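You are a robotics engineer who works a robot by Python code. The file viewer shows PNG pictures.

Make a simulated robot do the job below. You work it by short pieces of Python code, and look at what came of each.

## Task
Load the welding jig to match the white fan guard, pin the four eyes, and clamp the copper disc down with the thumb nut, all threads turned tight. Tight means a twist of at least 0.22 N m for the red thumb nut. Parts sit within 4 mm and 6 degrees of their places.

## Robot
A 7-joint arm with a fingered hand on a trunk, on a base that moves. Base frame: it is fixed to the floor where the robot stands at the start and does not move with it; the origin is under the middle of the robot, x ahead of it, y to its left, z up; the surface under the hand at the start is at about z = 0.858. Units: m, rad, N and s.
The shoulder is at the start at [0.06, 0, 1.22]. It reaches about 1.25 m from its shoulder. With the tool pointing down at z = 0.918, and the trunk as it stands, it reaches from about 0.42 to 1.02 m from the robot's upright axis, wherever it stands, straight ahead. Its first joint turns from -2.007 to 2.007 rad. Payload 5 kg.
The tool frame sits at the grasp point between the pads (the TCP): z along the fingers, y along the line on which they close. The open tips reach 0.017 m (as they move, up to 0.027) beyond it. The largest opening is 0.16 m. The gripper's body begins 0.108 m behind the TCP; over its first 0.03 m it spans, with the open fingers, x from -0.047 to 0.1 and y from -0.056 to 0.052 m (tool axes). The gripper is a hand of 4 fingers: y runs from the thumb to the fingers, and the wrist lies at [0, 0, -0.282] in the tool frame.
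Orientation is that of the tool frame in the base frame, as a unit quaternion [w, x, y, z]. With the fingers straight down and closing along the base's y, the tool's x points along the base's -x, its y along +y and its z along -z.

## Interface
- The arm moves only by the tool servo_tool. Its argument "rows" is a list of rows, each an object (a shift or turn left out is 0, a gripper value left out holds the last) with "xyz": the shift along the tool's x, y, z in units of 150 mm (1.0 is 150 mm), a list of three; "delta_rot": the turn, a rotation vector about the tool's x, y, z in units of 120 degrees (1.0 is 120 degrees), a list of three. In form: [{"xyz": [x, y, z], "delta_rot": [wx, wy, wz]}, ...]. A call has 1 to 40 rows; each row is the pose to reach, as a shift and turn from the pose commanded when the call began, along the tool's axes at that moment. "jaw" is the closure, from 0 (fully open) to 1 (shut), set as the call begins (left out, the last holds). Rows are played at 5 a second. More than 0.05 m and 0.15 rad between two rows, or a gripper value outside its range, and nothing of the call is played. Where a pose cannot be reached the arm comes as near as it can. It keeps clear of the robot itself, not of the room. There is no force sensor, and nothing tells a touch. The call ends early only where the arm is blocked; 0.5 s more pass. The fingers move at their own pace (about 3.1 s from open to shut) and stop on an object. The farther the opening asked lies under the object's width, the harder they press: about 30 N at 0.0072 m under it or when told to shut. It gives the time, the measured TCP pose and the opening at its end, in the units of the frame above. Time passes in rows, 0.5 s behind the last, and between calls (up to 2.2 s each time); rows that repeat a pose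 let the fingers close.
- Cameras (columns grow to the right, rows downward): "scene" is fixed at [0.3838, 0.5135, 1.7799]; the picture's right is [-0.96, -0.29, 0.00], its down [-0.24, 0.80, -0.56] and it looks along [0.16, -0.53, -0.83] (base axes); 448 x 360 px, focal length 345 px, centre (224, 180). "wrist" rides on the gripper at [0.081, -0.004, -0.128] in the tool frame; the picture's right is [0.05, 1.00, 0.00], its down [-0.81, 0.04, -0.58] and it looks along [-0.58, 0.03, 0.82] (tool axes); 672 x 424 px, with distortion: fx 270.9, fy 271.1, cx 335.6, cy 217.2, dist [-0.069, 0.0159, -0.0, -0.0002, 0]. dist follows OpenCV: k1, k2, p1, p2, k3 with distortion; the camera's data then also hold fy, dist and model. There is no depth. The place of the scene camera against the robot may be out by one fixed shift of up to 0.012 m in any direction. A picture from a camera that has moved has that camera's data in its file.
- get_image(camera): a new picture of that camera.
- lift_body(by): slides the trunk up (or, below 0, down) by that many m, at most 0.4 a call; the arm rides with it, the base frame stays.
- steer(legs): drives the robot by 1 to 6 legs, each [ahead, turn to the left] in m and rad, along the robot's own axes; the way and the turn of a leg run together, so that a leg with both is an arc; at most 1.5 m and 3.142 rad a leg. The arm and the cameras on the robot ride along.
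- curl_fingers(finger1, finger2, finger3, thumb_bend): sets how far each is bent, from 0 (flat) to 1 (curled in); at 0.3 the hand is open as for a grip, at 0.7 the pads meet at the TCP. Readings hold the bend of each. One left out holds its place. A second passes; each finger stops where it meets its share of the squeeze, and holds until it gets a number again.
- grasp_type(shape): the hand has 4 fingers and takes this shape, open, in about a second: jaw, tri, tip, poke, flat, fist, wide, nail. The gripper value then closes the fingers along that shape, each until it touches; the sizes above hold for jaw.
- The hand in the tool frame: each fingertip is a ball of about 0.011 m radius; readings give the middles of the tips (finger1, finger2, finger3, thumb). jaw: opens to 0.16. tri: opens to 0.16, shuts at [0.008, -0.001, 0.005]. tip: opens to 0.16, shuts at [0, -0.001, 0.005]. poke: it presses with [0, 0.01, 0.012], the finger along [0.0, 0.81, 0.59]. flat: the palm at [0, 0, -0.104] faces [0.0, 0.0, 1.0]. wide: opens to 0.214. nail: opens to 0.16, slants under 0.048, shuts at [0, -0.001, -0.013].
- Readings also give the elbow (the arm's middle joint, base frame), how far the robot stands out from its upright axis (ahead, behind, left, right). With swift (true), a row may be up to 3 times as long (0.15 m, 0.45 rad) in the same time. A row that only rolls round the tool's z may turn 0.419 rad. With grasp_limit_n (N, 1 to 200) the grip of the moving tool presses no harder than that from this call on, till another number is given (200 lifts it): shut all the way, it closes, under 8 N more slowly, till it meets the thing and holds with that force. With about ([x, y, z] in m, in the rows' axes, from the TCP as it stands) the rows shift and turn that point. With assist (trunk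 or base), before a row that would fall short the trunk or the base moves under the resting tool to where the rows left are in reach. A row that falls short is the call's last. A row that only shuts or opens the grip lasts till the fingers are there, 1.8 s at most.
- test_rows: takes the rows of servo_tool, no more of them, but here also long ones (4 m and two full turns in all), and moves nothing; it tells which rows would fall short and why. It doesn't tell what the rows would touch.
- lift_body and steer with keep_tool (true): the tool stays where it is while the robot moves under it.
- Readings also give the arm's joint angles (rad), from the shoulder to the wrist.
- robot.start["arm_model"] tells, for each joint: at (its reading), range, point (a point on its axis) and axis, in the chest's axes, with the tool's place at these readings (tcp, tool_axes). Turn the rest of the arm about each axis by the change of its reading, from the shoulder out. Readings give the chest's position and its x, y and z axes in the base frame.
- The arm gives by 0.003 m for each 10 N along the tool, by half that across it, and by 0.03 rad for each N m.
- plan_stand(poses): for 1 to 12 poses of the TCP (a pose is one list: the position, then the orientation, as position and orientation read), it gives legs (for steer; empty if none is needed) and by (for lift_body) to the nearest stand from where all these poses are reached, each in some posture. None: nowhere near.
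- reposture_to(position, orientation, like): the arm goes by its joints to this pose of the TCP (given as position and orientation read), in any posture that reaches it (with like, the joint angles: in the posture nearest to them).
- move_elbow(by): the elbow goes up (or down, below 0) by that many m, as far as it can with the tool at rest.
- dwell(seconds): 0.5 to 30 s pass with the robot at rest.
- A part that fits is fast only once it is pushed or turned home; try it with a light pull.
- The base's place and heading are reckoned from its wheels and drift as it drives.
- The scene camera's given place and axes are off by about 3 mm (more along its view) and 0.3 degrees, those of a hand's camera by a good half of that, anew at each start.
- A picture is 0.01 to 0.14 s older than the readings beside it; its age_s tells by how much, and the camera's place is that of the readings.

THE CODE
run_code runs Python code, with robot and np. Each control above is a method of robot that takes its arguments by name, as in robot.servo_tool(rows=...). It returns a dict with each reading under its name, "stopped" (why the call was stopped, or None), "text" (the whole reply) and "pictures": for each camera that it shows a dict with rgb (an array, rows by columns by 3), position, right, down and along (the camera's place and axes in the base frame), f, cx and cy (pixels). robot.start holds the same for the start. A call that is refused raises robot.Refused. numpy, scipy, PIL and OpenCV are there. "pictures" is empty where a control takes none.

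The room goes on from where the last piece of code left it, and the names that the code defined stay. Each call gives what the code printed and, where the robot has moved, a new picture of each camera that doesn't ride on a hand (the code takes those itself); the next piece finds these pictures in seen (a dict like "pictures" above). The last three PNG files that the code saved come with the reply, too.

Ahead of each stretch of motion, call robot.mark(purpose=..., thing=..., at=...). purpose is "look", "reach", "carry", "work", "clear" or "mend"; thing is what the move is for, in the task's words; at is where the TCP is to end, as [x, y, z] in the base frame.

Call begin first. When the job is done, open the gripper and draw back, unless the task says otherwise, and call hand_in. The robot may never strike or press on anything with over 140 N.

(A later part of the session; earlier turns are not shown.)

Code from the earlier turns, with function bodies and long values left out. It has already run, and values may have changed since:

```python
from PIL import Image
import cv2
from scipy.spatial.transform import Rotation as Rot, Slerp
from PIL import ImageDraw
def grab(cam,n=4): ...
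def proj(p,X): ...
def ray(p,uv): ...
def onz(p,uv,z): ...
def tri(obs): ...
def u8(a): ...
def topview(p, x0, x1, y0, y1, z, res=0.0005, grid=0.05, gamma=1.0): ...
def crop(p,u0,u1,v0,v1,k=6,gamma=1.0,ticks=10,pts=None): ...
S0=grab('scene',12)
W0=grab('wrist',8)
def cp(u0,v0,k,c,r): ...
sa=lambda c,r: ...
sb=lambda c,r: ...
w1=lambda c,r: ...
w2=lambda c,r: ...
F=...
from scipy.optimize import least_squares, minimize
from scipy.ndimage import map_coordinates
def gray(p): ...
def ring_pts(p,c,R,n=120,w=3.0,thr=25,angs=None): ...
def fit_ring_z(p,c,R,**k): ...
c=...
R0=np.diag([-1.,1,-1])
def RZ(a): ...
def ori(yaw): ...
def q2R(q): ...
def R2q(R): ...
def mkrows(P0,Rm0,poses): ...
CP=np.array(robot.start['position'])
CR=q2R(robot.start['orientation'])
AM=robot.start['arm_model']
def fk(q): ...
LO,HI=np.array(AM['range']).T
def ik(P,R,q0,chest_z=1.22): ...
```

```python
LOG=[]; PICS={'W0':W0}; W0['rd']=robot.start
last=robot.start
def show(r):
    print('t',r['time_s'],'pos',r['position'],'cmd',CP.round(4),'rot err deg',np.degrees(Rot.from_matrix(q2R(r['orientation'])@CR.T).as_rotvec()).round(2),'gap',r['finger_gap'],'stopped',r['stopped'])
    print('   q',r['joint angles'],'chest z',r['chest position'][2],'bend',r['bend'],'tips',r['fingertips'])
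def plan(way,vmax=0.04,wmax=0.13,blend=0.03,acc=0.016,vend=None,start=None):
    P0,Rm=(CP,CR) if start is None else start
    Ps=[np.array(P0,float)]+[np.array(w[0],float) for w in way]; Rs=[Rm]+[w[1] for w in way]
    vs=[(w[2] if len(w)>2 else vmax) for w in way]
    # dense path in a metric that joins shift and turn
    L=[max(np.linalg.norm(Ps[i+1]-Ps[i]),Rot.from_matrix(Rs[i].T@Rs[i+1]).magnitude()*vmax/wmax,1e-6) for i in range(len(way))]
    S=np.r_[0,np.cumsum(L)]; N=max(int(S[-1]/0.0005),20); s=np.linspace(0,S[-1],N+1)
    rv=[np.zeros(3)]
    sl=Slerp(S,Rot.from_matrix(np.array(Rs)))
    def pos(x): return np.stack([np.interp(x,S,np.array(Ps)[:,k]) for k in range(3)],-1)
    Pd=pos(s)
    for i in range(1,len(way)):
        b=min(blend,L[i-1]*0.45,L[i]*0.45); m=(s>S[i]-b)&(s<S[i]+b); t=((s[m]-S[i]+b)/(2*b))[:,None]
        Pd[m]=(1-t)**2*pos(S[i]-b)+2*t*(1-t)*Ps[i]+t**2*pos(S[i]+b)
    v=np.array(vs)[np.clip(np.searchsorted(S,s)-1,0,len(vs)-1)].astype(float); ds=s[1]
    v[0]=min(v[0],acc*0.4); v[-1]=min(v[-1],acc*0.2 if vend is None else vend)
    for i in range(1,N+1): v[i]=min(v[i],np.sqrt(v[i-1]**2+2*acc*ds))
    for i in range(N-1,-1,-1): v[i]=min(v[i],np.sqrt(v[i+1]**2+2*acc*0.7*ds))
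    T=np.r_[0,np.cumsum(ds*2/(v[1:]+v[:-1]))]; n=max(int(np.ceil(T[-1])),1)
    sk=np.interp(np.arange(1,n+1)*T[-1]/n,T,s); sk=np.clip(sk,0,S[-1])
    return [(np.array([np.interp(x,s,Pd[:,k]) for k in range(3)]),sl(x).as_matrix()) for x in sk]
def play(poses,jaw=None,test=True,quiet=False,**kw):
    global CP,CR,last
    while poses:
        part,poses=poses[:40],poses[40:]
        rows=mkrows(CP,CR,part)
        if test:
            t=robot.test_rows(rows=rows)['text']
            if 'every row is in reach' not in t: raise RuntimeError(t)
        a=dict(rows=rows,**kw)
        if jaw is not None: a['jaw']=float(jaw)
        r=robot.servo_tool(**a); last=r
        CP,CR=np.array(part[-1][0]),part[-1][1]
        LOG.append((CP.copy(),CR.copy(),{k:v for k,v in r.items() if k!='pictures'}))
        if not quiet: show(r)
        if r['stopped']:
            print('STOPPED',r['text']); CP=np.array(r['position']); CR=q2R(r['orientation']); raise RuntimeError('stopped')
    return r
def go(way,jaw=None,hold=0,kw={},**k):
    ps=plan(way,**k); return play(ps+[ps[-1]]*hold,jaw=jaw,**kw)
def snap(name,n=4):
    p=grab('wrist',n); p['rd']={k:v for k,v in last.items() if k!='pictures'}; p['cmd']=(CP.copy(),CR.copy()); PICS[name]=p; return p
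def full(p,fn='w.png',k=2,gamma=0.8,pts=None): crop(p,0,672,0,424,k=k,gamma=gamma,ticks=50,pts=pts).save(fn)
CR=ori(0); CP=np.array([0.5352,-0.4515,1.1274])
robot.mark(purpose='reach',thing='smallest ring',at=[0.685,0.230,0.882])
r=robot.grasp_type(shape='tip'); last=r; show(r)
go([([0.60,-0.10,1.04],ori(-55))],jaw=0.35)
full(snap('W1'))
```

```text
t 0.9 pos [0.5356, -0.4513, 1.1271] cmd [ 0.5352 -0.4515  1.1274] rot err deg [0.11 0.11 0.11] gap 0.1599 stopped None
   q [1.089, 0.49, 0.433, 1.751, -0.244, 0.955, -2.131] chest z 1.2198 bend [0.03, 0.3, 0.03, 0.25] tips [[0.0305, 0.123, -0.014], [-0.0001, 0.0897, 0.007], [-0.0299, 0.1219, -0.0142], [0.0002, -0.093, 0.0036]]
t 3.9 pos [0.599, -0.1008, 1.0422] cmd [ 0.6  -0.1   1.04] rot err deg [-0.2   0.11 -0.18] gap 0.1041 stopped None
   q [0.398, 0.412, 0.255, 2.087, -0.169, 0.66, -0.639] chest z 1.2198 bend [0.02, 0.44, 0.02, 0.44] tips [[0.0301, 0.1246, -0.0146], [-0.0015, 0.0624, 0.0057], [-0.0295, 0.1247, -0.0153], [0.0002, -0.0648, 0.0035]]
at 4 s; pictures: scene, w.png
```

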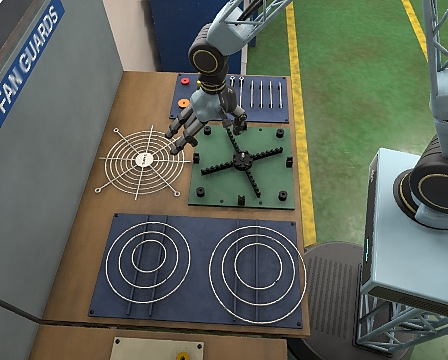

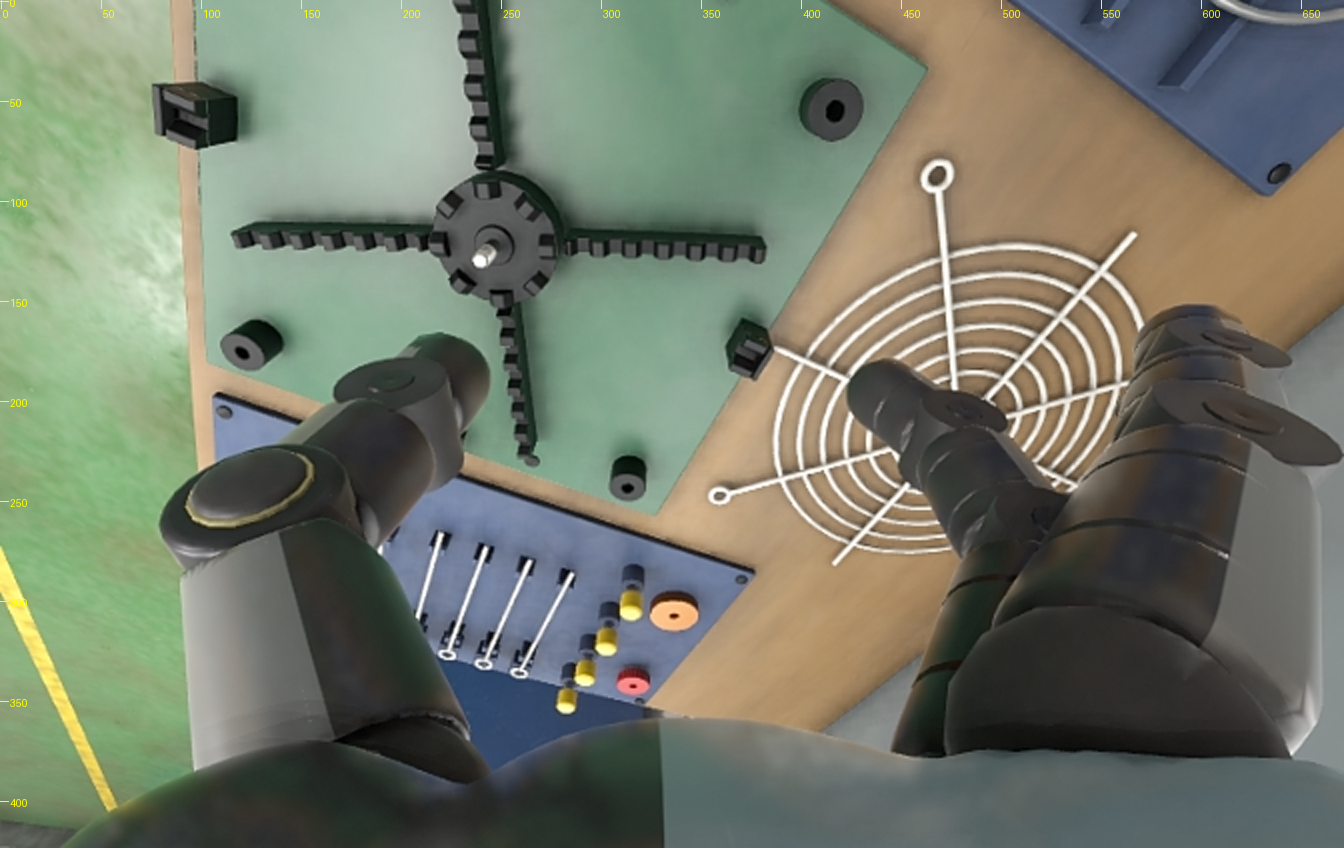

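```python
W1=PICS['W1']
for n in ('W0','W1'):
    p=PICS[n]; Rm=q2R(p['rd']['orientation']); Pm=np.array(p['rd']['position'])
    print(n,Rm.T@(p['position']-Pm),Rm.T@p['right'],Rm.T@p['down'],Rm.T@p['along'])
    a,b,_=fk(p['rd']['joint angles']); print('fk',a+p['rd']['chest position'],Pm, np.degrees(Rot.from_matrix(b@Rm.T).as_rotvec()))
for i in range(3): print(robot.get_image(camera='wrist')['pictures']['wrist']['position'])
crop(W1,200,400,70,200,k=7,gamma=0.5).save('a.png')
crop(W1,65,235,30,195,k=7,gamma=0.5).save('b.png')
```

```text
W0 [ 0.08146887 -0.00413733 -0.13013733] [ 0.05200759  0.99870601 -0.00239399] [-0.81442754  0.04097007 -0.57882993] [-0.57799749  0.0320457   0.8155457 ]
fk [ 0.53416062 -0.45090853  1.12788273] [ 0.5356 -0.4514  1.127 ] [-0.01298787 -0.17315698 -0.02012432]
W1 [ 0.08026324 -0.00463989 -0.12883332] [ 0.05474422  0.99853797 -0.00254252] [-0.81517339  0.04320924 -0.5775472 ] [-0.57662022  0.0335801   0.81635603]
fk [ 0.59933995 -0.09994254  1.04137548] [ 0.599  -0.1008  1.0422] [ 0.06186085 -0.16429604  0.10146665]
[ 0.5496 -0.0371  1.1709]
[ 0.5496 -0.0371  1.1709]
[ 0.5496 -0.0371  1.1709]
at 4 s; pictures: a.png, b.png
```

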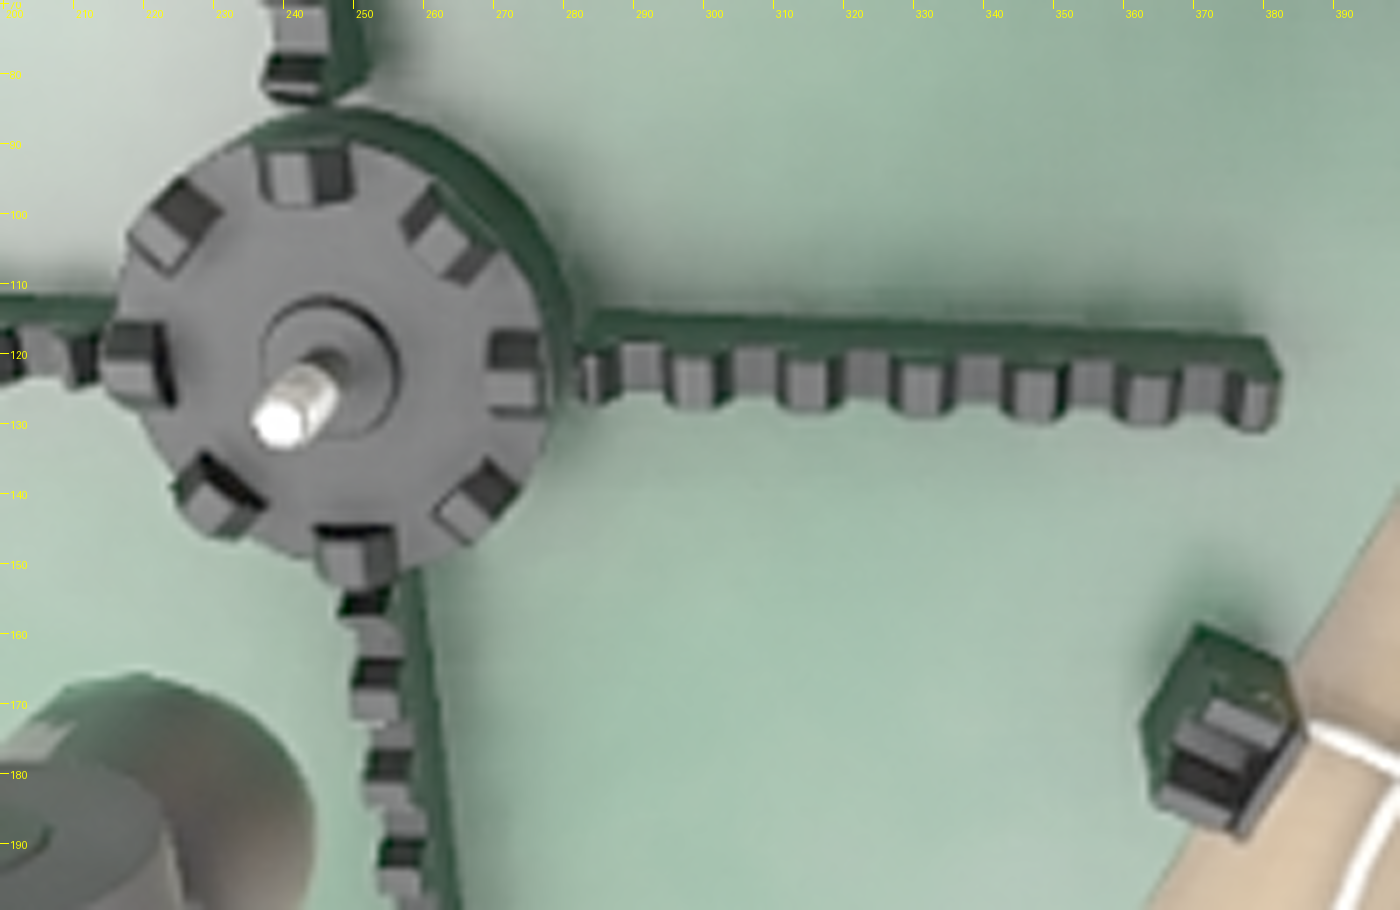

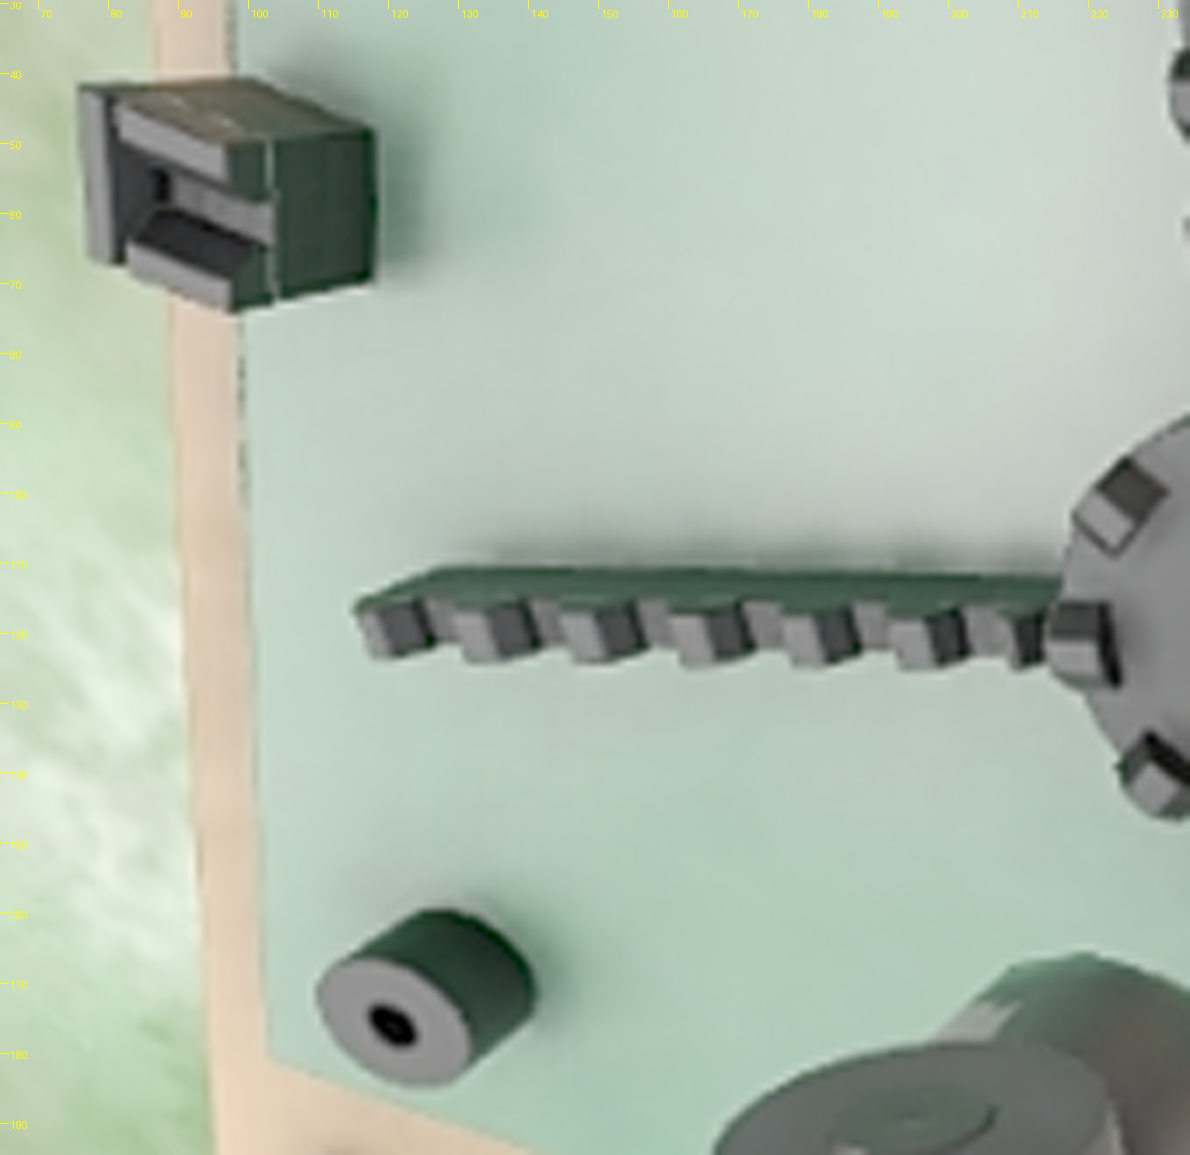

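```python
go([([0.684,0.230,0.975],ori(-77))])
full(snap('W2'))
```

```text
t 6.7 pos [0.684, 0.2304, 0.9757] cmd [0.684 0.23  0.975] rot err deg [-0.09  0.07  0.16] gap 0.1041 stopped None
   q [-0.232, 0.667, 0.162, 1.798, -0.161, 0.691, 0.253] chest z 1.2194 bend [0.02, 0.44, 0.02, 0.44] tips [[0.0301, 0.1246, -0.0146], [-0.0015, 0.0624, 0.0057], [-0.0295, 0.1247, -0.0153], [0.0002, -0.0648, 0.0035]]
at 7 s; pictures: scene, w.png
```

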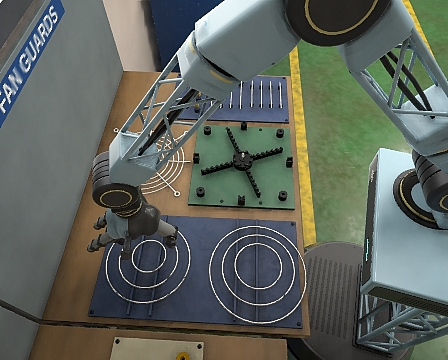

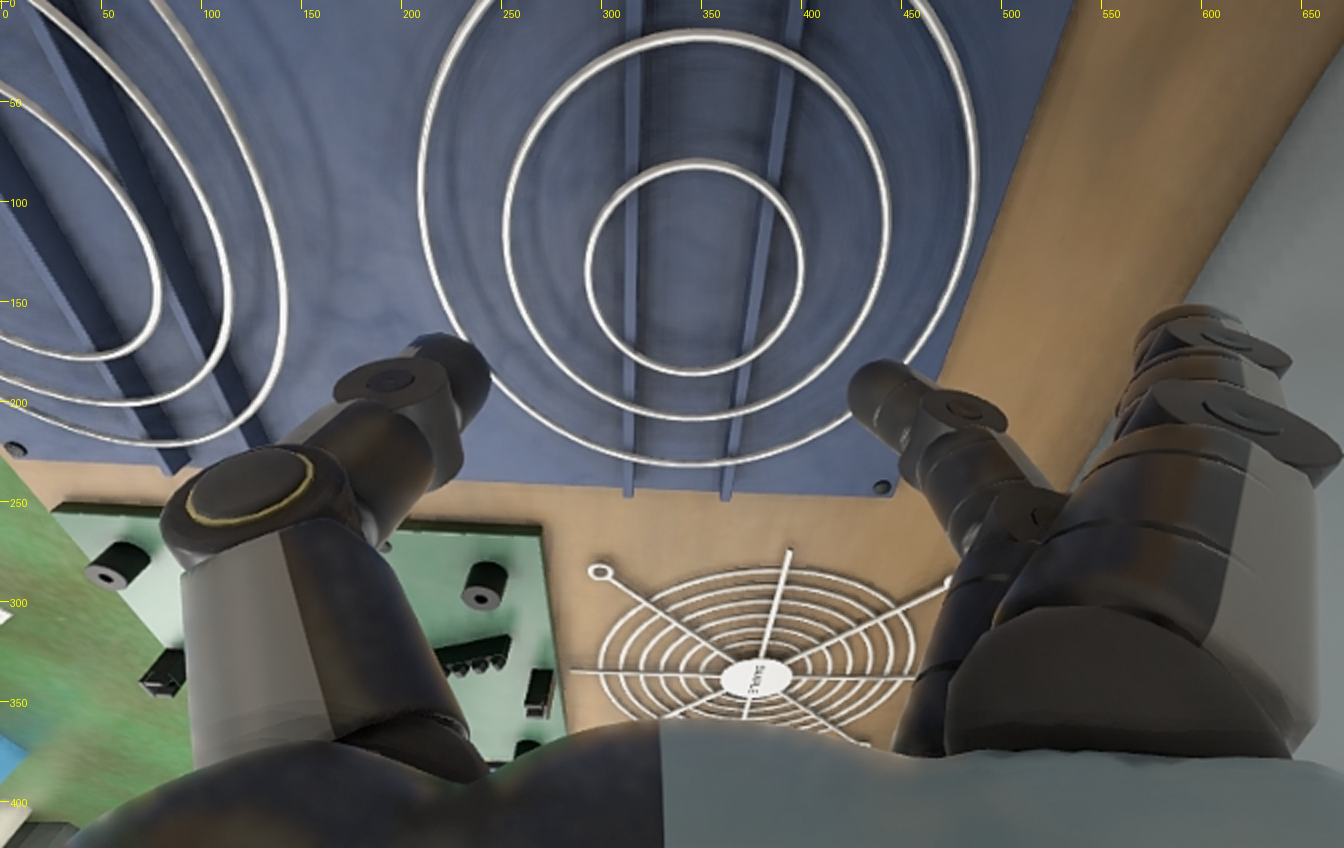

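```python
MNT_P=np.array([0.0809,-0.0044,-0.1295]); 
def orth(M):
    u,s,vt=np.linalg.svd(M); return u@vt
MNT_R=orth(np.array([[0.0534,0.9986,-0.0025],[-0.8148,0.0421,-0.5782],[-0.5773,0.0328,0.8160]]).T)
def best_pose(p):
    rd=p['rd']; Rm=q2R(rd['orientation']); Pm=np.array(rd['position'])
    Rc=orth(np.array([p['right'],p['down'],p['along']]).T)@MNT_R.T
    a,b,_=fk(rd['joint angles']); a=a+rd['chest position']
    R=Rot.from_matrix(np.array([Rm,Rc])).mean().as_matrix()
    Pc=p['position']-R@MNT_P
    return (Pm+Pc)/2,R,(Pm,Pc,a)
for n,p in PICS.items():
    P,R,d=best_pose(p); print(n,P.round(4),[x.round(4) for x in d],p.get('cmd',[0])[0])
def blob(p,uv,rad,dark=True):
    g=p['rgb'].astype(np.float32).mean(2) if dark is not None else None
    uv=np.array(uv,float)
    for it in range(6):
        s=np.arange(-rad,rad+.01,.25); U,V=np.meshgrid(s,s); m=U*U+V*V<=rad*rad
        v=map_coordinates(g,[uv[1]+V[m],uv[0]+U[m]],order=1)
        if not dark: v=-v
        hi=np.percentile(v,70); lo=v.min(); ww=np.clip((lo+0.6*(hi-lo))-v,0,0.35*(hi-lo))
        uv=uv+np.array([ww@U[m],ww@V[m]])/ww.sum()
    return uv
PT={'post_nr':[0.4294,-0.3127,0.886],'post_fr':[0.6762,-0.2546,0.886],'post_fl':[0.6178,-0.0082,0.886],'post_nl':[0.371,-0.066,0.886],
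'scr1':[0.4998,-0.3195,0.864],'scr2':[0.5474,-0.0009,0.864],'scr3':[0.4313,-0.0285,0.864],
'ts1':[0.4731,-0.6149,0.862],'ts2':[0.8814,-0.5219,0.86],'ts3':[0.8277,-0.2986,0.86],'ts4':[0.421,-0.3944,0.861],
'eye1':[0.6307,-0.5489,0.88],'eye2':[0.6652,-0.5405,0.88],'eye3':[0.7009,-0.5328,0.879],'eye4':[0.7359,-0.5247,0.878],
'nut':[0.8409,-0.4782,0.8747],'disc':[0.8037,-0.364,0.8707],'seyeA':[0.7488,-0.2376,0.8578]}
sc=lambda c,r:cp(88,118,11,c,r)
PT['seyeB']=onz(S0,sc(980,833),0.858); PT['rs1']=onz(S0,np.array([116.0,215.0]),0.86);PT['rs2']=onz(S0,np.array([292.3,223.7]),0.86)
RAD={'post':0.0065,'scr':0.008,'ts':0.008,'rs':0.008,'eye':0.006,'seye':0.006,'nut':0.007,'disc':0.007}
def radof(k):
    for a in RAD:
        if k.startswith(a): return RAD[a]
def contact(items,fn,w=16,k=5,cols=8):
    rows=-(-len(items)//cols); I=Image.new('RGB',(cols*2*w*k,rows*2*w*k)); 
    for i,(lab,p,uv) in enumerate(items):
        M=np.array([[1/k,0,uv[0]-w+.5/k],[0,1/k,uv[1]-w+.5/k]],np.float32)
        a=cv2.warpAffine(p['rgb'].astype(np.float32),M,(2*w*k,2*w*k),flags=cv2.INTER_CUBIC|cv2.WARP_INVERSE_MAP)
        J=Image.fromarray(u8(255*(np.clip(a,0,255)/255)**0.65)); d=ImageDraw.Draw(J); c=w*k-.5
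        d.ellipse([c-2,c-2,c+2,c+2],fill=(255,0,255)); d.text((2,2),lab,fill=(255,255,0)); I.paste(J,((i%cols)*2*w*k,(i//cols)*2*w*k))
    I.save(fn)
ALL=dict(PICS); ALL['S0']=S0
cand=[]
for n,p in ALL.items():
    for k,X in PT.items():
        d=(np.array(X)-p['position'])@p['along']
        if d<0.1: continue
        uv=proj(p,X)
        if 3<uv[0]<p['rgb'].shape[1]-4 and 3<uv[1]<p['rgb'].shape[0]-4:
            cand.append((n,k,blob(p,uv,max(2.0,radof(k)*p['f']/d))))
contact([('%d %s %s'%(i,n,k),ALL[n],uv) for i,(n,k,uv) in enumerate(cand)],'a.png',w=14,k=5,cols=10)
```

```text
W0 [ 0.5353 -0.4513  1.1273] [array([ 0.5356, -0.4514,  1.127 ]), array([ 0.5351, -0.4512,  1.1277]), array([ 0.5342, -0.4509,  1.1279])] 0
W1 [ 0.5991 -0.1011  1.0419] [array([ 0.599 , -0.1008,  1.0422]), array([ 0.5992, -0.1014,  1.0415]), array([ 0.5993, -0.0999,  1.0414])] [ 0.6  -0.1   1.04]
W2 [0.6839 0.2303 0.9757] [array([0.684 , 0.2304, 0.9757]), array([0.6838, 0.2302, 0.9756]), array([0.6826, 0.2305, 0.9751])] [0.684 0.23  0.975]
code10:23: RuntimeWarning: invalid value encountered in divide
  uv=uv+np.array([ww@U[m],ww@V[m]])/ww.sum()
at 7 s; pictures: a.png
```

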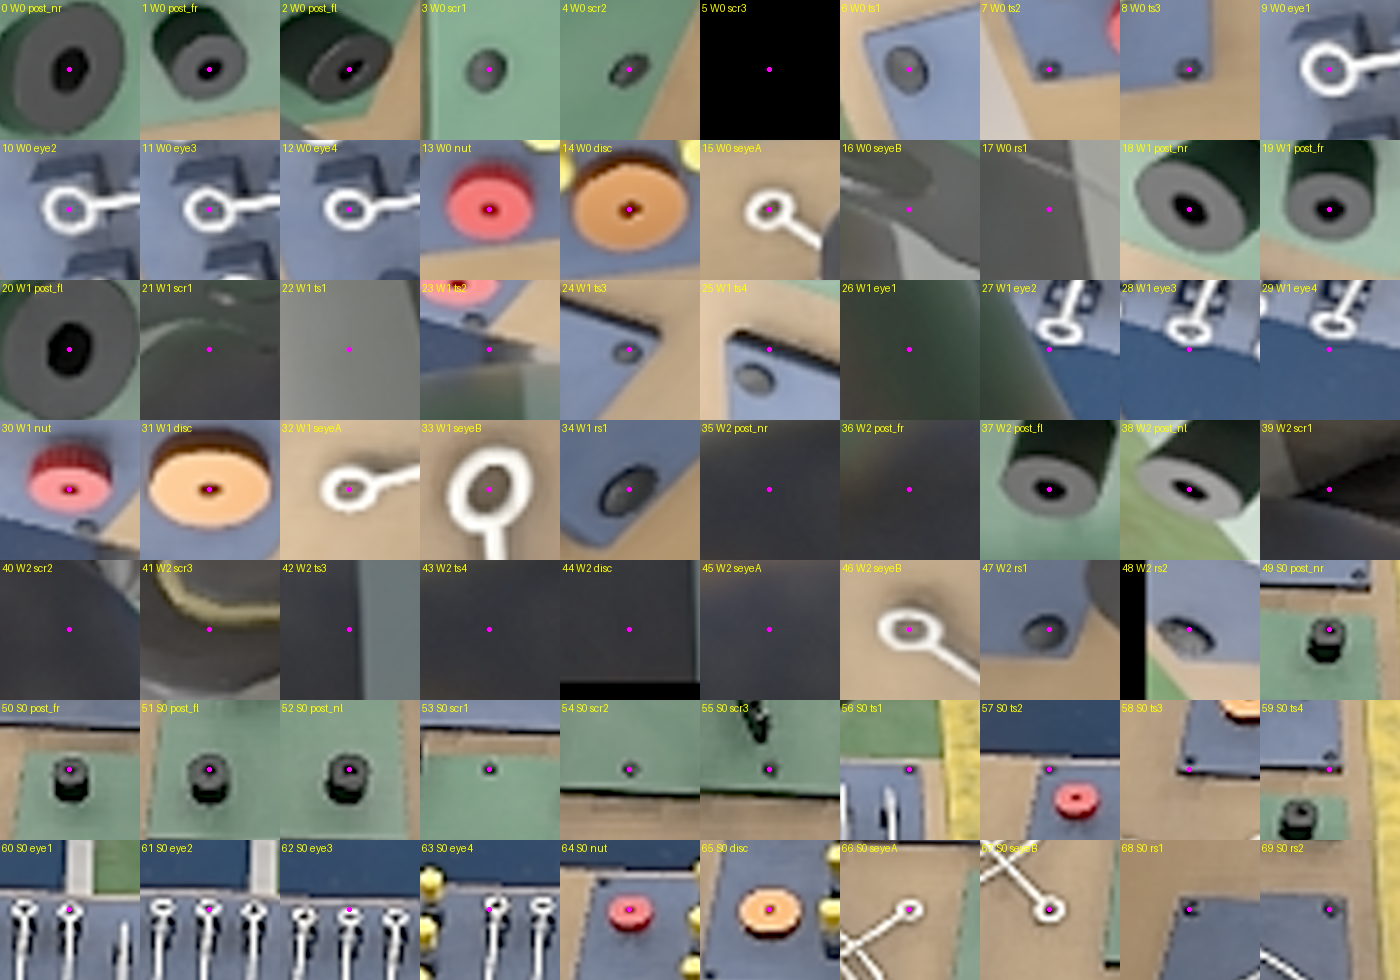

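```python
good=[0,1,2,3,4,9,10,11,12,13,14,15,18,19,20,30,31,32,33,34,37,38,46,49,50,51,52,53,54,60,61,64,65,66,67,68]
OBS=[cand[i] for i in good]
def adj(i,dc,dr): n,k,uv=cand[i]; return (n,k,uv+np.array([dc,dr])/5)
OBS+=[adj(6,-2,-1),adj(7,-1,0),adj(8,-1,-1),adj(23,-15,-28),adj(24,-2,3),adj(27,10,-19),adj(28,0,-20),adj(29,3,-24),adj(47,-5,3)]
OBS+=[('S0','ts1',sb(1190,161)),('S0','ts2',sb(148,129)),('S0','ts3',sb(70,540)),('S0','eye3',sb(582,155)),('S0','eye4',sb(491,153))]
RINGS={1:[0.6847,0.2297,0.0458],3:[0.6828,0.2374,0.0795],5:[0.6819,0.2412,0.113],2:[0.3907,0.1708,0.0627],4:[0.3891,0.1776,0.0965],6:[0.3887,0.1864,0.1297]}
ROBS=[]
for n in ('S0','W2','W0'):
    for k,(x,y,R) in RINGS.items():
        q=ring_pts(ALL[n],[x,y,0.877],R,n=48,w=3 if n=='S0' else 7,thr=50)
        if len(q)>5: ROBS.append((n,k,q)); print(n,k,len(q))
CAL=np.zeros(6); SCAL=np.zeros(6)
def wcam(p,P,R,cal=None):
    cal=CAL if cal is None else cal
    Rc=R@MNT_R@Rot.from_rotvec(cal[3:]).as_matrix(); c=dict(p)
    c.update(position=P+R@(MNT_P+cal[:3]),right=Rc[:,0],down=Rc[:,1],along=Rc[:,2]); return c
def scam(p,cal=None):
    cal=SCAL if cal is None else cal
    Rc=orth(np.array([S0['right'],S0['down'],S0['along']]).T)@Rot.from_rotvec(cal[3:]).as_matrix(); c=dict(p)
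    c.update(position=S0['position']+cal[:3],right=Rc[:,0],down=Rc[:,1],along=Rc[:,2]); return c
JIG=np.array([0.5237,-0.1606,0.886,np.radians(13.3),0.179]); RZ0=0.877
POSTA={'post_fl':45,'post_nl':135,'post_nr':225,'post_fr':315}
def post(k,J=None):
    J=JIG if J is None else J; a=J[3]+np.radians(POSTA[k]); return np.array([J[0]+J[4]*np.cos(a),J[1]+J[4]*np.sin(a),J[2]])
DP={}
def bundle(verbose=True):
    global CAL,SCAL,JIG,RZ0
    names=sorted({n for n,_,_ in OBS+ROBS if n[0]!='S'}); keys=[k for k in PT if k not in POSTA and sum(o[1]==k for o in OBS)>=2]
    base={n:best_pose(PICS[n])[:2] for n in names}; rk=sorted(RINGS)
    x0=np.r_[CAL,SCAL,JIG,RZ0,np.ravel([RINGS[k] for k in rk]),np.ravel([DP.get(n,np.zeros(6)) for n in names]),np.ravel([PT[k] for k in keys])]
    def un(x):
        o=36; dp=x[o:o+6*len(names)].reshape(-1,6); pts=x[o+6*len(names):].reshape(-1,3)
        return x[:6],x[6:12],x[12:17],x[17],x[18:36].reshape(-1,3),dp,pts
    def f(x,det=False):
        cal,scal,J,rz,rg,dp,pts=un(x)
        C={n:wcam(PICS[n],base[n][0]+d[:3],Rot.from_rotvec(d[3:]).as_matrix()@base[n][1],cal) for n,d in zip(names,dp)}; C['S0']=scam(S0,scal)
        X=dict(zip(keys,pts)); X.update({k:post(k,J) for k in POSTA})
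        res=[cal[:3]/0.0015,cal[3:]/0.004,scal[:3]/0.007,scal[3:]/0.006,(dp[:,:3]/0.0004).ravel(),(dp[:,3:]/0.0012).ravel()]; D=[]
        for n,k,uv in OBS:
            if k in X: e=proj(C[n],X[k])-uv; res.append(e/0.25); D.append((n,k,e.round(2)))
        for n,k,q in ROBS:
            g=rg[rk.index(k)]; P=onz(C[n],q,rz); rr=np.linalg.norm(P[:,:2]-g[:2],axis=1)-g[2]
            res.append(rr/(np.linalg.norm(P-C[n]['position'],axis=1)/C[n]['f']*0.6)); D.append((n,k,(rr.mean()*1e3).round(2),(np.median(abs(rr))*1e3).round(2)))
        return D if det else np.concatenate(res)
    r=least_squares(f,x0,loss='soft_l1',f_scale=1.5,x_scale=1e-3)
    CAL,SCAL,JIG,RZ0,rg,dp,pts=un(r.x); sd=np.sqrt(np.diag(np.linalg.inv(r.jac.T@r.jac)))
    for k,g in zip(rk,rg): RINGS[k]=g
    for k,X in zip(keys,pts): PT[k]=X
    for k in POSTA: PT[k]=post(k)
    for n,d in zip(names,dp): DP[n]=d
    print('CAL',(CAL*1e3).round(2),'sd',(sd[:6]*1e3).round(2)); print('SCAL',(SCAL*1e3).round(2)); print('JIG',JIG.round(4),np.degrees(JIG[3]).round(2),'sd',(sd[12:18]*1e3).round(2),'ring z',round(RZ0,4))
    if verbose:
        print({k:np.round(v,4).tolist() for k,v in RINGS.items()}); print({k:np.round(PT[k],4).tolist() for k in PT}); print({n:(d*1e3).round(1).tolist() for n,d in DP.items()})
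        print([d for d in f(r.x,True) if len(d)==4 or abs(d[2]).max()>0.45])
bundle()
def cam(n):
    p=PICS[n]; P,R,_=best_pose(p); d=DP.get(n,np.zeros(6)); c=wcam(p,P+d[:3],Rot.from_rotvec(d[3:]).as_matrix()@R); c['P']=P+d[:3]; c['R']=Rot.from_rotvec(d[3:]).as_matrix()@R; return c
```

```text
S0 1 48
S0 3 48
S0 5 48
S0 2 48
S0 4 47
S0 6 48
W2 1 20
W2 3 20
W2 5 13
W2 2 15
W2 4 13
W2 6 19
W0 3 10
W0 5 8
CAL [ 0.18  0.32  0.28 -3.17  0.72  1.48] sd [1.17 1.16 1.5  1.95 1.41 1.82]
SCAL [ 6.17  2.28  7.25 -4.71  0.93  7.19]
JIG [ 0.5268 -0.1577  0.8837  0.2282  0.1802] 13.08 sd [1.15 1.03 1.75 2.12 0.41 1.73] ring z 0.8772
{1: [0.6931, 0.2332, 0.0458], 3: [0.6913, 0.2409, 0.0796], 5: [0.6902, 0.245, 0.1138], 2: [0.3966, 0.1763, 0.0631], 4: [0.395, 0.1832, 0.0971], 6: [0.3921, 0.1907, 0.1294]}
{'post_nr': [0.4315, -0.3106, 0.8837], 'post_fr': [0.6797, -0.253, 0.8837], 'post_fl': [0.6221, -0.0048, 0.8837], 'post_nl': [0.3739, -0.0624, 0.8837], 'scr1': [0.502, -0.3167, 0.8631], 'scr2': [0.5511, 0.0031, 0.8624], 'scr3': [0.4313, -0.0285, 0.864], 'ts1': [0.4741, -0.615, 0.8608], 'ts2': [0.8835, -0.5217, 0.8587], 'ts3': [0.8315, -0.2972, 0.8585], 'ts4': [0.421, -0.3944, 0.861], 'eye1': [0.6325, -0.5486, 0.8777], 'eye2': [0.6677, -0.5405, 0.877], 'eye3': [0.7029, -0.5328, 0.8766], 'eye4': [0.7378, -0.5245, 0.8772], 'nut': [0.8437, -0.4777, 0.8739], 'disc': [0.8073, -0.363, 0.8697], 'seyeA': [0.7529, -0.2361, 0.8566], 'seyeB': [0.6956, 0.0122, 0.8564], 'rs1': [0.8438, 0.1375, 0.8588], 'rs2': [0.3223, 0.0125, 0.86]}
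{'W0': [-0.1, -0.1, 0.2, 0.4, -0.2, -1.1], 'W1': [0.3, 0.4, -0.0, 1.2, 0.3, 1.5], 'W2': [-0.3, -0.2, -0.2, -1.7, 0.4, -0.3]}
[('S0', 1, np.float64(0.1), np.float64(0.43)), ('S0', 3, np.float64(0.27), np.float64(0.43)), ('S0', 5, np.float64(0.14), np.float64(0.33)), ('S0', 2, np.float64(-0.06), np.float64(0.38)), ('S0', 4, np.float64(0.01), np.float64(0.36)), ('S0', 6, np.float64(1.01), np.float64(2.56)), ('W2', 1, np.float64(-0.02), np.float64(0.1)), ('W2', 3, np.float64(-0.05), np.float64(0.14)), ('W2', 5, np.float64(-0.08), np.float64(0.17)), ('W2', 2, np.float64(0.01), np.float64(0.29)), ('W2', 4, np.float64(-0.05), np.float64(0.26)), ('W2', 6, np.float64(-1.19), np.float64(3.05)), ('W0', 3, np.float64(-0.23), np.float64(0.17)), ('W0', 5, np.float64(0.11), np.float64(0.16))]
at 7 s; pictures: none, as the robot has not moved
```

```python
def circ(x,a):  # x: cx,cy,cz,R,tx,ty
    Rm=Rot.from_rotvec([x[4],x[5],0]).as_matrix(); return x[:3]+x[3]*(np.stack([np.cos(a),np.sin(a),0*a],-1)@Rm.T)
def ring_pts3(p,x,n=90,w=3.0,thr=50):
    g=gray(p); out=[]
    for a in np.linspace(0,2*np.pi,n,endpoint=False):
        X,X2=circ(x,np.array([a,a+.01]))
        dd=(X-p['position'])@p['along']
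        if dd<0.03: continue
        uv=proj(p,X); t=proj(p,X2)-uv; t/=np.linalg.norm(t); nn=np.array([-t[1],t[0]])
        W=max(w,0.005*p['f']/dd); s=np.arange(-W,W+.01,.25); q=uv+s[:,None]*nn
        if q[:,0].min()<1 or q[:,1].min()<1 or q[:,0].max()>g.shape[1]-2 or q[:,1].max()>g.shape[0]-2: continue
        v=map_coordinates(g,[q[:,1],q[:,0]],order=1); b=max(v[:2].mean(),v[-2:].mean())
        if v.max()-b<thr: continue
        ww=np.clip(v-(b+0.15*(v.max()-b)),0,0.2*(v.max()-b)); out.append(uv+nn*(ww@s/ww.sum()))
    return np.array(out).reshape(-1,2)
def ring_res(p,q,x):
    Rm=Rot.from_rotvec([x[4],x[5],0]).as_matrix(); d=ray(p,q); nrm=Rm[:,2]
    t=((x[:3]-p['position'])@nrm)/(d@nrm); P=p['position']+d*t[:,None]; v=P-x[:3]; rr=np.linalg.norm(v,axis=1)
    tang=np.cross(nrm,v/rr[:,None]); m=np.cross(tang,d); m/=np.linalg.norm(m,axis=1,keepdims=True)
    return (rr-x[3])*abs((v/rr[:,None]*m).sum(1))*p['f']/t
def fit_ring3(cams,x0,Rfix=None,zfix=None,flat=False,w=(8,4,3),**k):
    x=np.array(x0,float)
    for W in w:
        Q=[ring_pts3(p,x,w=W if 'dist' in p else 3,**k) for p in cams]
        def f(y):
            r=[ring_res(p,q,y)/0.3 for p,q in zip(cams,Q) if len(q)]
            if Rfix: r.append([(y[3]-Rfix)/1e-5])
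            if zfix: r.append([(y[2]-zfix)/1e-5])
            if flat: r.append(y[4:]/1e-4)
            return np.concatenate(r)
        r=least_squares(f,x,loss='soft_l1',x_scale=1e-3); x=r.x
    print('ring',x[:4].round(4),'tilt deg',np.degrees(x[4:]).round(1),'n',[len(q) for q in Q],'res px',(np.median(abs(r.fun))*0.3).round(2))
    return x
SC0=scam(S0); R3={}
for k in (1,3,5,2,4,6):
    g=RINGS[k]; R3[k]=fit_ring3([SC0,cam('W2')],[g[0],g[1],0.877,g[2],0,0],w=(8,8,4,3))
ROBS=[o for o in ROBS if o[1]!=6]
topview(SC0,0.22,0.86,0.0,0.44,0.875,res=0.0005,gamma=0.7).save('a.png')
```

```text
ring [0.6935 0.2331 0.8753 0.0462] tilt deg [-0.   0.1] n [90, 90] res px 0.11
ring [0.6917 0.2411 0.8758 0.0801] tilt deg [-0.2  0.2] n [90, 90] res px 0.11
ring [0.6906 0.2446 0.8759 0.1141] tilt deg [ 0.  -0.1] n [90, 62] res px 0.12
ring [0.3962 0.1758 0.8758 0.063 ] tilt deg [-0.3  0.2] n [90, 44] res px 0.08
ring [0.3947 0.1827 0.8754 0.097 ] tilt deg [-0.5 -0. ] n [89, 41] res px 0.09
ring [0.3927 0.1904 0.8727 0.1311] tilt deg [-0.3 -5.7] n [90, 38] res px 0.08
at 7 s; pictures: a.png
```

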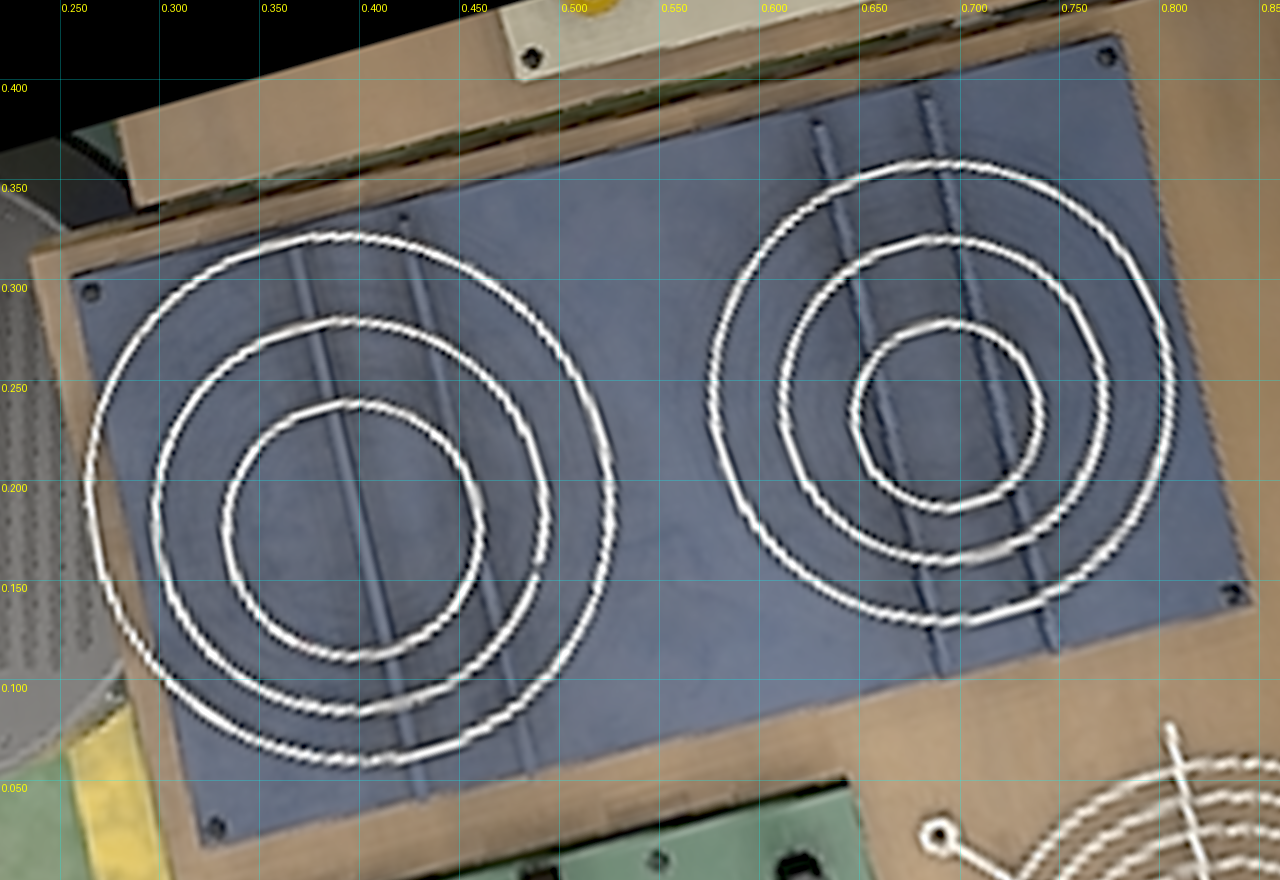

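```python
RR={k:0.029+0.017*k for k in range(1,7)}
ROBS=[(n,k,ring_pts3(c,R3[k],n=40)) for n,c in (('S0',SC0),('W2',cam('W2'))) for k in range(1,6)]
bundle(False); SC0=scam(S0)
R3[1]=fit_ring3([SC0,cam('W2')],R3[1],Rfix=RR[1],flat=True)
Rg=ori(-77); c=R3[1][:3]
G=c+Rg@np.array([0.0007,0.0023,-0.0046]); print(G)
robot.mark(purpose='reach',thing='smallest ring',at=G.tolist())
go([(G+[0,0,0.035],Rg),(G,Rg,0.012)])
p=snap('W3'); full(p,pts=proj(cam('W3'),circ(R3[1],np.linspace(0,6.28,40))))
```

```text
Traceback (most recent call last):
  File "code13", line 4, in <module>
    bundle(False); SC0=scam(S0)
    ~~~~~~^^^^^^^
  File "code11", line 47, in bundle
    CAL,SCAL,JIG,RZ0,rg,dp,pts=un(r.x); sd=np.sqrt(np.diag(np.linalg.inv(r.jac.T@r.jac)))
                                                           ~~~~~~~~~~~~~^^^^^^^^^^^^^^^
numpy.linalg.LinAlgError: Singular matrix
at 7 s; pictures: none, as the robot has not moved
```

```python
def bundle(verbose=True):
    global CAL,SCAL,JIG,RZ0
    names=sorted({n for n,_,_ in OBS+ROBS if n[0]!='S'}); keys=[k for k in PT if k not in POSTA and sum(o[1]==k for o in OBS)>=2]
    base={n:best_pose(PICS[n])[:2] for n in names}; rk=sorted(RINGS)
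    x0=np.r_[CAL,SCAL,JIG,RZ0,np.ravel([RINGS[k] for k in rk]),np.ravel([DP.get(n,np.zeros(6)) for n in names]),np.ravel([PT[k] for k in keys])]
    def un(x):
        o=36; dp=x[o:o+6*len(names)].reshape(-1,6); pts=x[o+6*len(names):].reshape(-1,3)
        return x[:6],x[6:12],x[12:17],x[17],x[18:36].reshape(-1,3),dp,pts
    def f(x,det=False):
        cal,scal,J,rz,rg,dp,pts=un(x)
        C={n:wcam(PICS[n],base[n][0]+d[:3],Rot.from_rotvec(d[3:]).as_matrix()@base[n][1],cal) for n,d in zip(names,dp)}; C['S0']=scam(S0,scal)
        X=dict(zip(keys,pts)); X.update({k:post(k,J) for k in POSTA})
        res=[(x-x0)/0.1,cal[:3]/0.0015,cal[3:]/0.004,scal[:3]/0.007,scal[3:]/0.006,(dp[:,:3]/0.0004).ravel(),(dp[:,3:]/0.0012).ravel(),(rg[:,2]-[RR[k] for k in rk])/0.0002]; D=[]
        for n,k,uv in OBS:
            if k in X: e=proj(C[n],X[k])-uv; res.append(e/0.25); D.append((n,k,e.round(2).tolist()))
        for n,k,q in ROBS:
            g=rg[rk.index(k)]; rr=ring_res(C[n],q,np.array([g[0],g[1],rz,g[2],0,0]))
            res.append(rr/0.4); D.append((n,k,float(rr.mean().round(2)),float(np.median(abs(rr)).round(2))))
        return D if det else np.concatenate(res)
    r=least_squares(f,x0,loss='soft_l1',f_scale=1.5,x_scale=1e-3,max_nfev=40)
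    CAL,SCAL,JIG,RZ0,rg,dp,pts=un(r.x); sd=np.sqrt(np.diag(np.linalg.pinv(r.jac.T@r.jac)))
    for k,g in zip(rk,rg): RINGS[k]=g
    for k,X in zip(keys,pts): PT[k]=X
    for k in POSTA: PT[k]=post(k)
    for n,d in zip(names,dp): DP[n]=d
    print('CAL',(CAL*1e3).round(2),'sd',(sd[:6]*1e3).round(2)); print('SCAL',(SCAL*1e3).round(2)); print('JIG',JIG.round(4),np.degrees(JIG[3]).round(2),'sd',(sd[12:18]*1e3).round(2),'ring z',round(RZ0,4))
    if verbose:
        print({k:np.round(v,4).tolist() for k,v in RINGS.items()}); print({k:np.round(PT[k],4).tolist() for k in PT}); print({n:(d*1e3).round(1).tolist() for n,d in DP.items()})
    print([d for d in f(r.x,True) if (len(d)==4 and d[3]>0.25) or (len(d)==3 and np.abs(d[2]).max()>0.5)])
bundle(False); SC0=scam(S0)
R3[1]=fit_ring3([SC0,cam('W2')],R3[1],Rfix=RR[1],flat=True)
Rg=ori(-77); c=R3[1][:3]
G=c+Rg@np.array([0.0007,0.0023,-0.0046]); print(G)
assert np.linalg.norm(c-[0.6935,0.2331,0.8755])<0.002
robot.mark(purpose='reach',thing='smallest ring',at=G.tolist())
go([(G+[0,0,0.035],Rg),(G,Rg,0.012)])
p=snap('W3'); full(p,pts=proj(cam('W3'),circ(R3[1],np.linspace(0,6.28,40))))
```

```text
CAL [ 0.3  -0.14  0.25 -0.64  1.2   2.36] sd [1.01 1.13 1.49 1.69 1.4  1.79]
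SCAL [ 6.92  4.66  6.54 -4.02  2.2   8.67]
JIG [ 0.5261 -0.1574  0.8824  0.2271  0.1805] 13.01 sd [0.97 1.03 1.65 2.09 0.33 1.57] ring z 0.8764
[]
ring [0.693  0.2342 0.8763 0.046 ] tilt deg [0. 0.] n [90, 90] res px 0.09
[0.69504562 0.23542616 0.8808891 ]
t 8.5 pos [0.6952, 0.2352, 0.8811] cmd [0.695  0.2354 0.8809] rot err deg [-0.09  0.07  0.24] gap 0.1042 stopped None
   q [-0.258, 0.824, 0.131, 1.758, -0.182, 0.574, 0.269] chest z 1.2194 bend [0.02, 0.44, 0.02, 0.44] tips [[0.0301, 0.1246, -0.0146], [-0.0015, 0.0624, 0.0057], [-0.0295, 0.1247, -0.0153], [0.0002, -0.0648, 0.0035]]
at 9 s; pictures: scene, w.png
```

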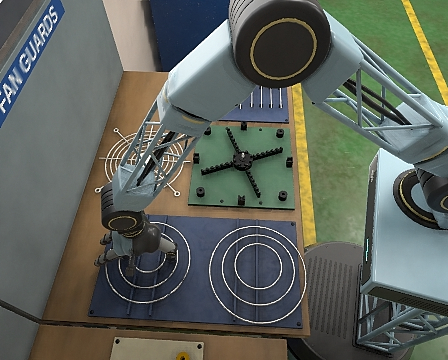

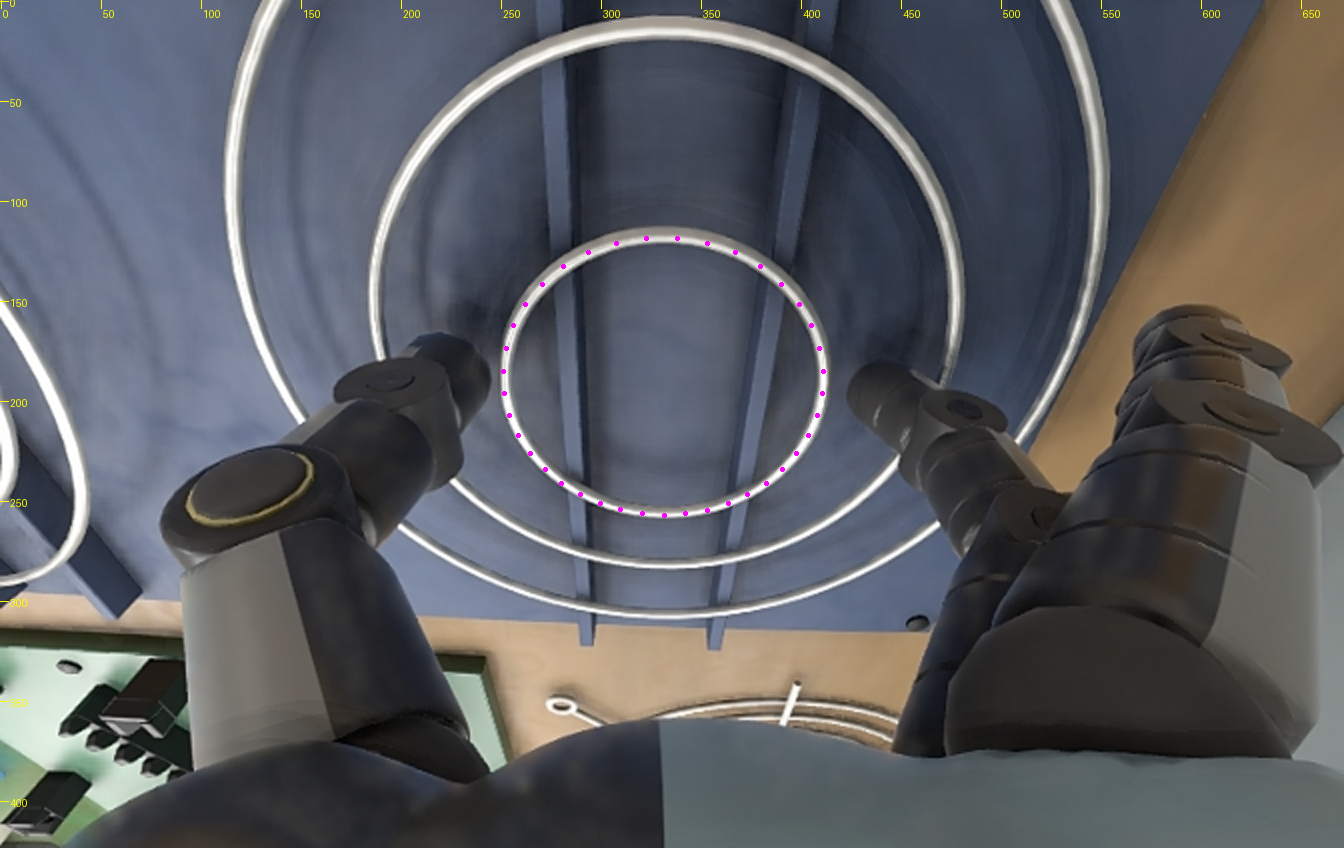

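```python
def toolcam(p): return wcam(p,np.zeros(3),np.eye(3))
def ballpts(p,c,r,n=24):
    d=np.array(c)-p['position']; d/=np.linalg.norm(d); a=np.cross(d,[0,0,1.]); a/=np.linalg.norm(a); b=np.cross(d,a); t=np.linspace(0,6.28,n)[:,None]
    return proj(p,np.array(c)+r*(np.cos(t)*a+np.sin(t)*b))
T=toolcam(PICS['W3']); tp=PICS['W3']['rd']['fingertips']
crop(T,190,470,140,250,k=5,gamma=0.6,pts=np.r_[ballpts(T,tp[1],0.0105),ballpts(T,tp[3],0.0125)]).save('a.png')
def grip(jaw,n=1,**kw): return play([(CP.copy(),CR.copy())]*n,jaw=jaw,test=False,kw=None) if False else play([(CP.copy(),CR.copy())]*n,jaw=jaw,test=False,**kw)
grip(0.5,grasp_limit_n=15)
full(snap('W4'),'b.png')
```

```text
t 9.9 pos [0.6951, 0.2353, 0.8807] cmd [0.695  0.2354 0.8809] rot err deg [-0.09  0.07  0.16] gap 0.0759 stopped None
   q [-0.258, 0.824, 0.131, 1.758, -0.182, 0.572, 0.269] chest z 1.2194 bend [0.04, 0.51, 0.04, 0.51] tips [[0.0305, 0.1224, -0.013], [-0.0006, 0.049, 0.0069], [-0.03, 0.1228, -0.0131], [-0.0005, -0.0503, 0.0036]]
at 10 s; pictures: scene, a.png, b.png
```

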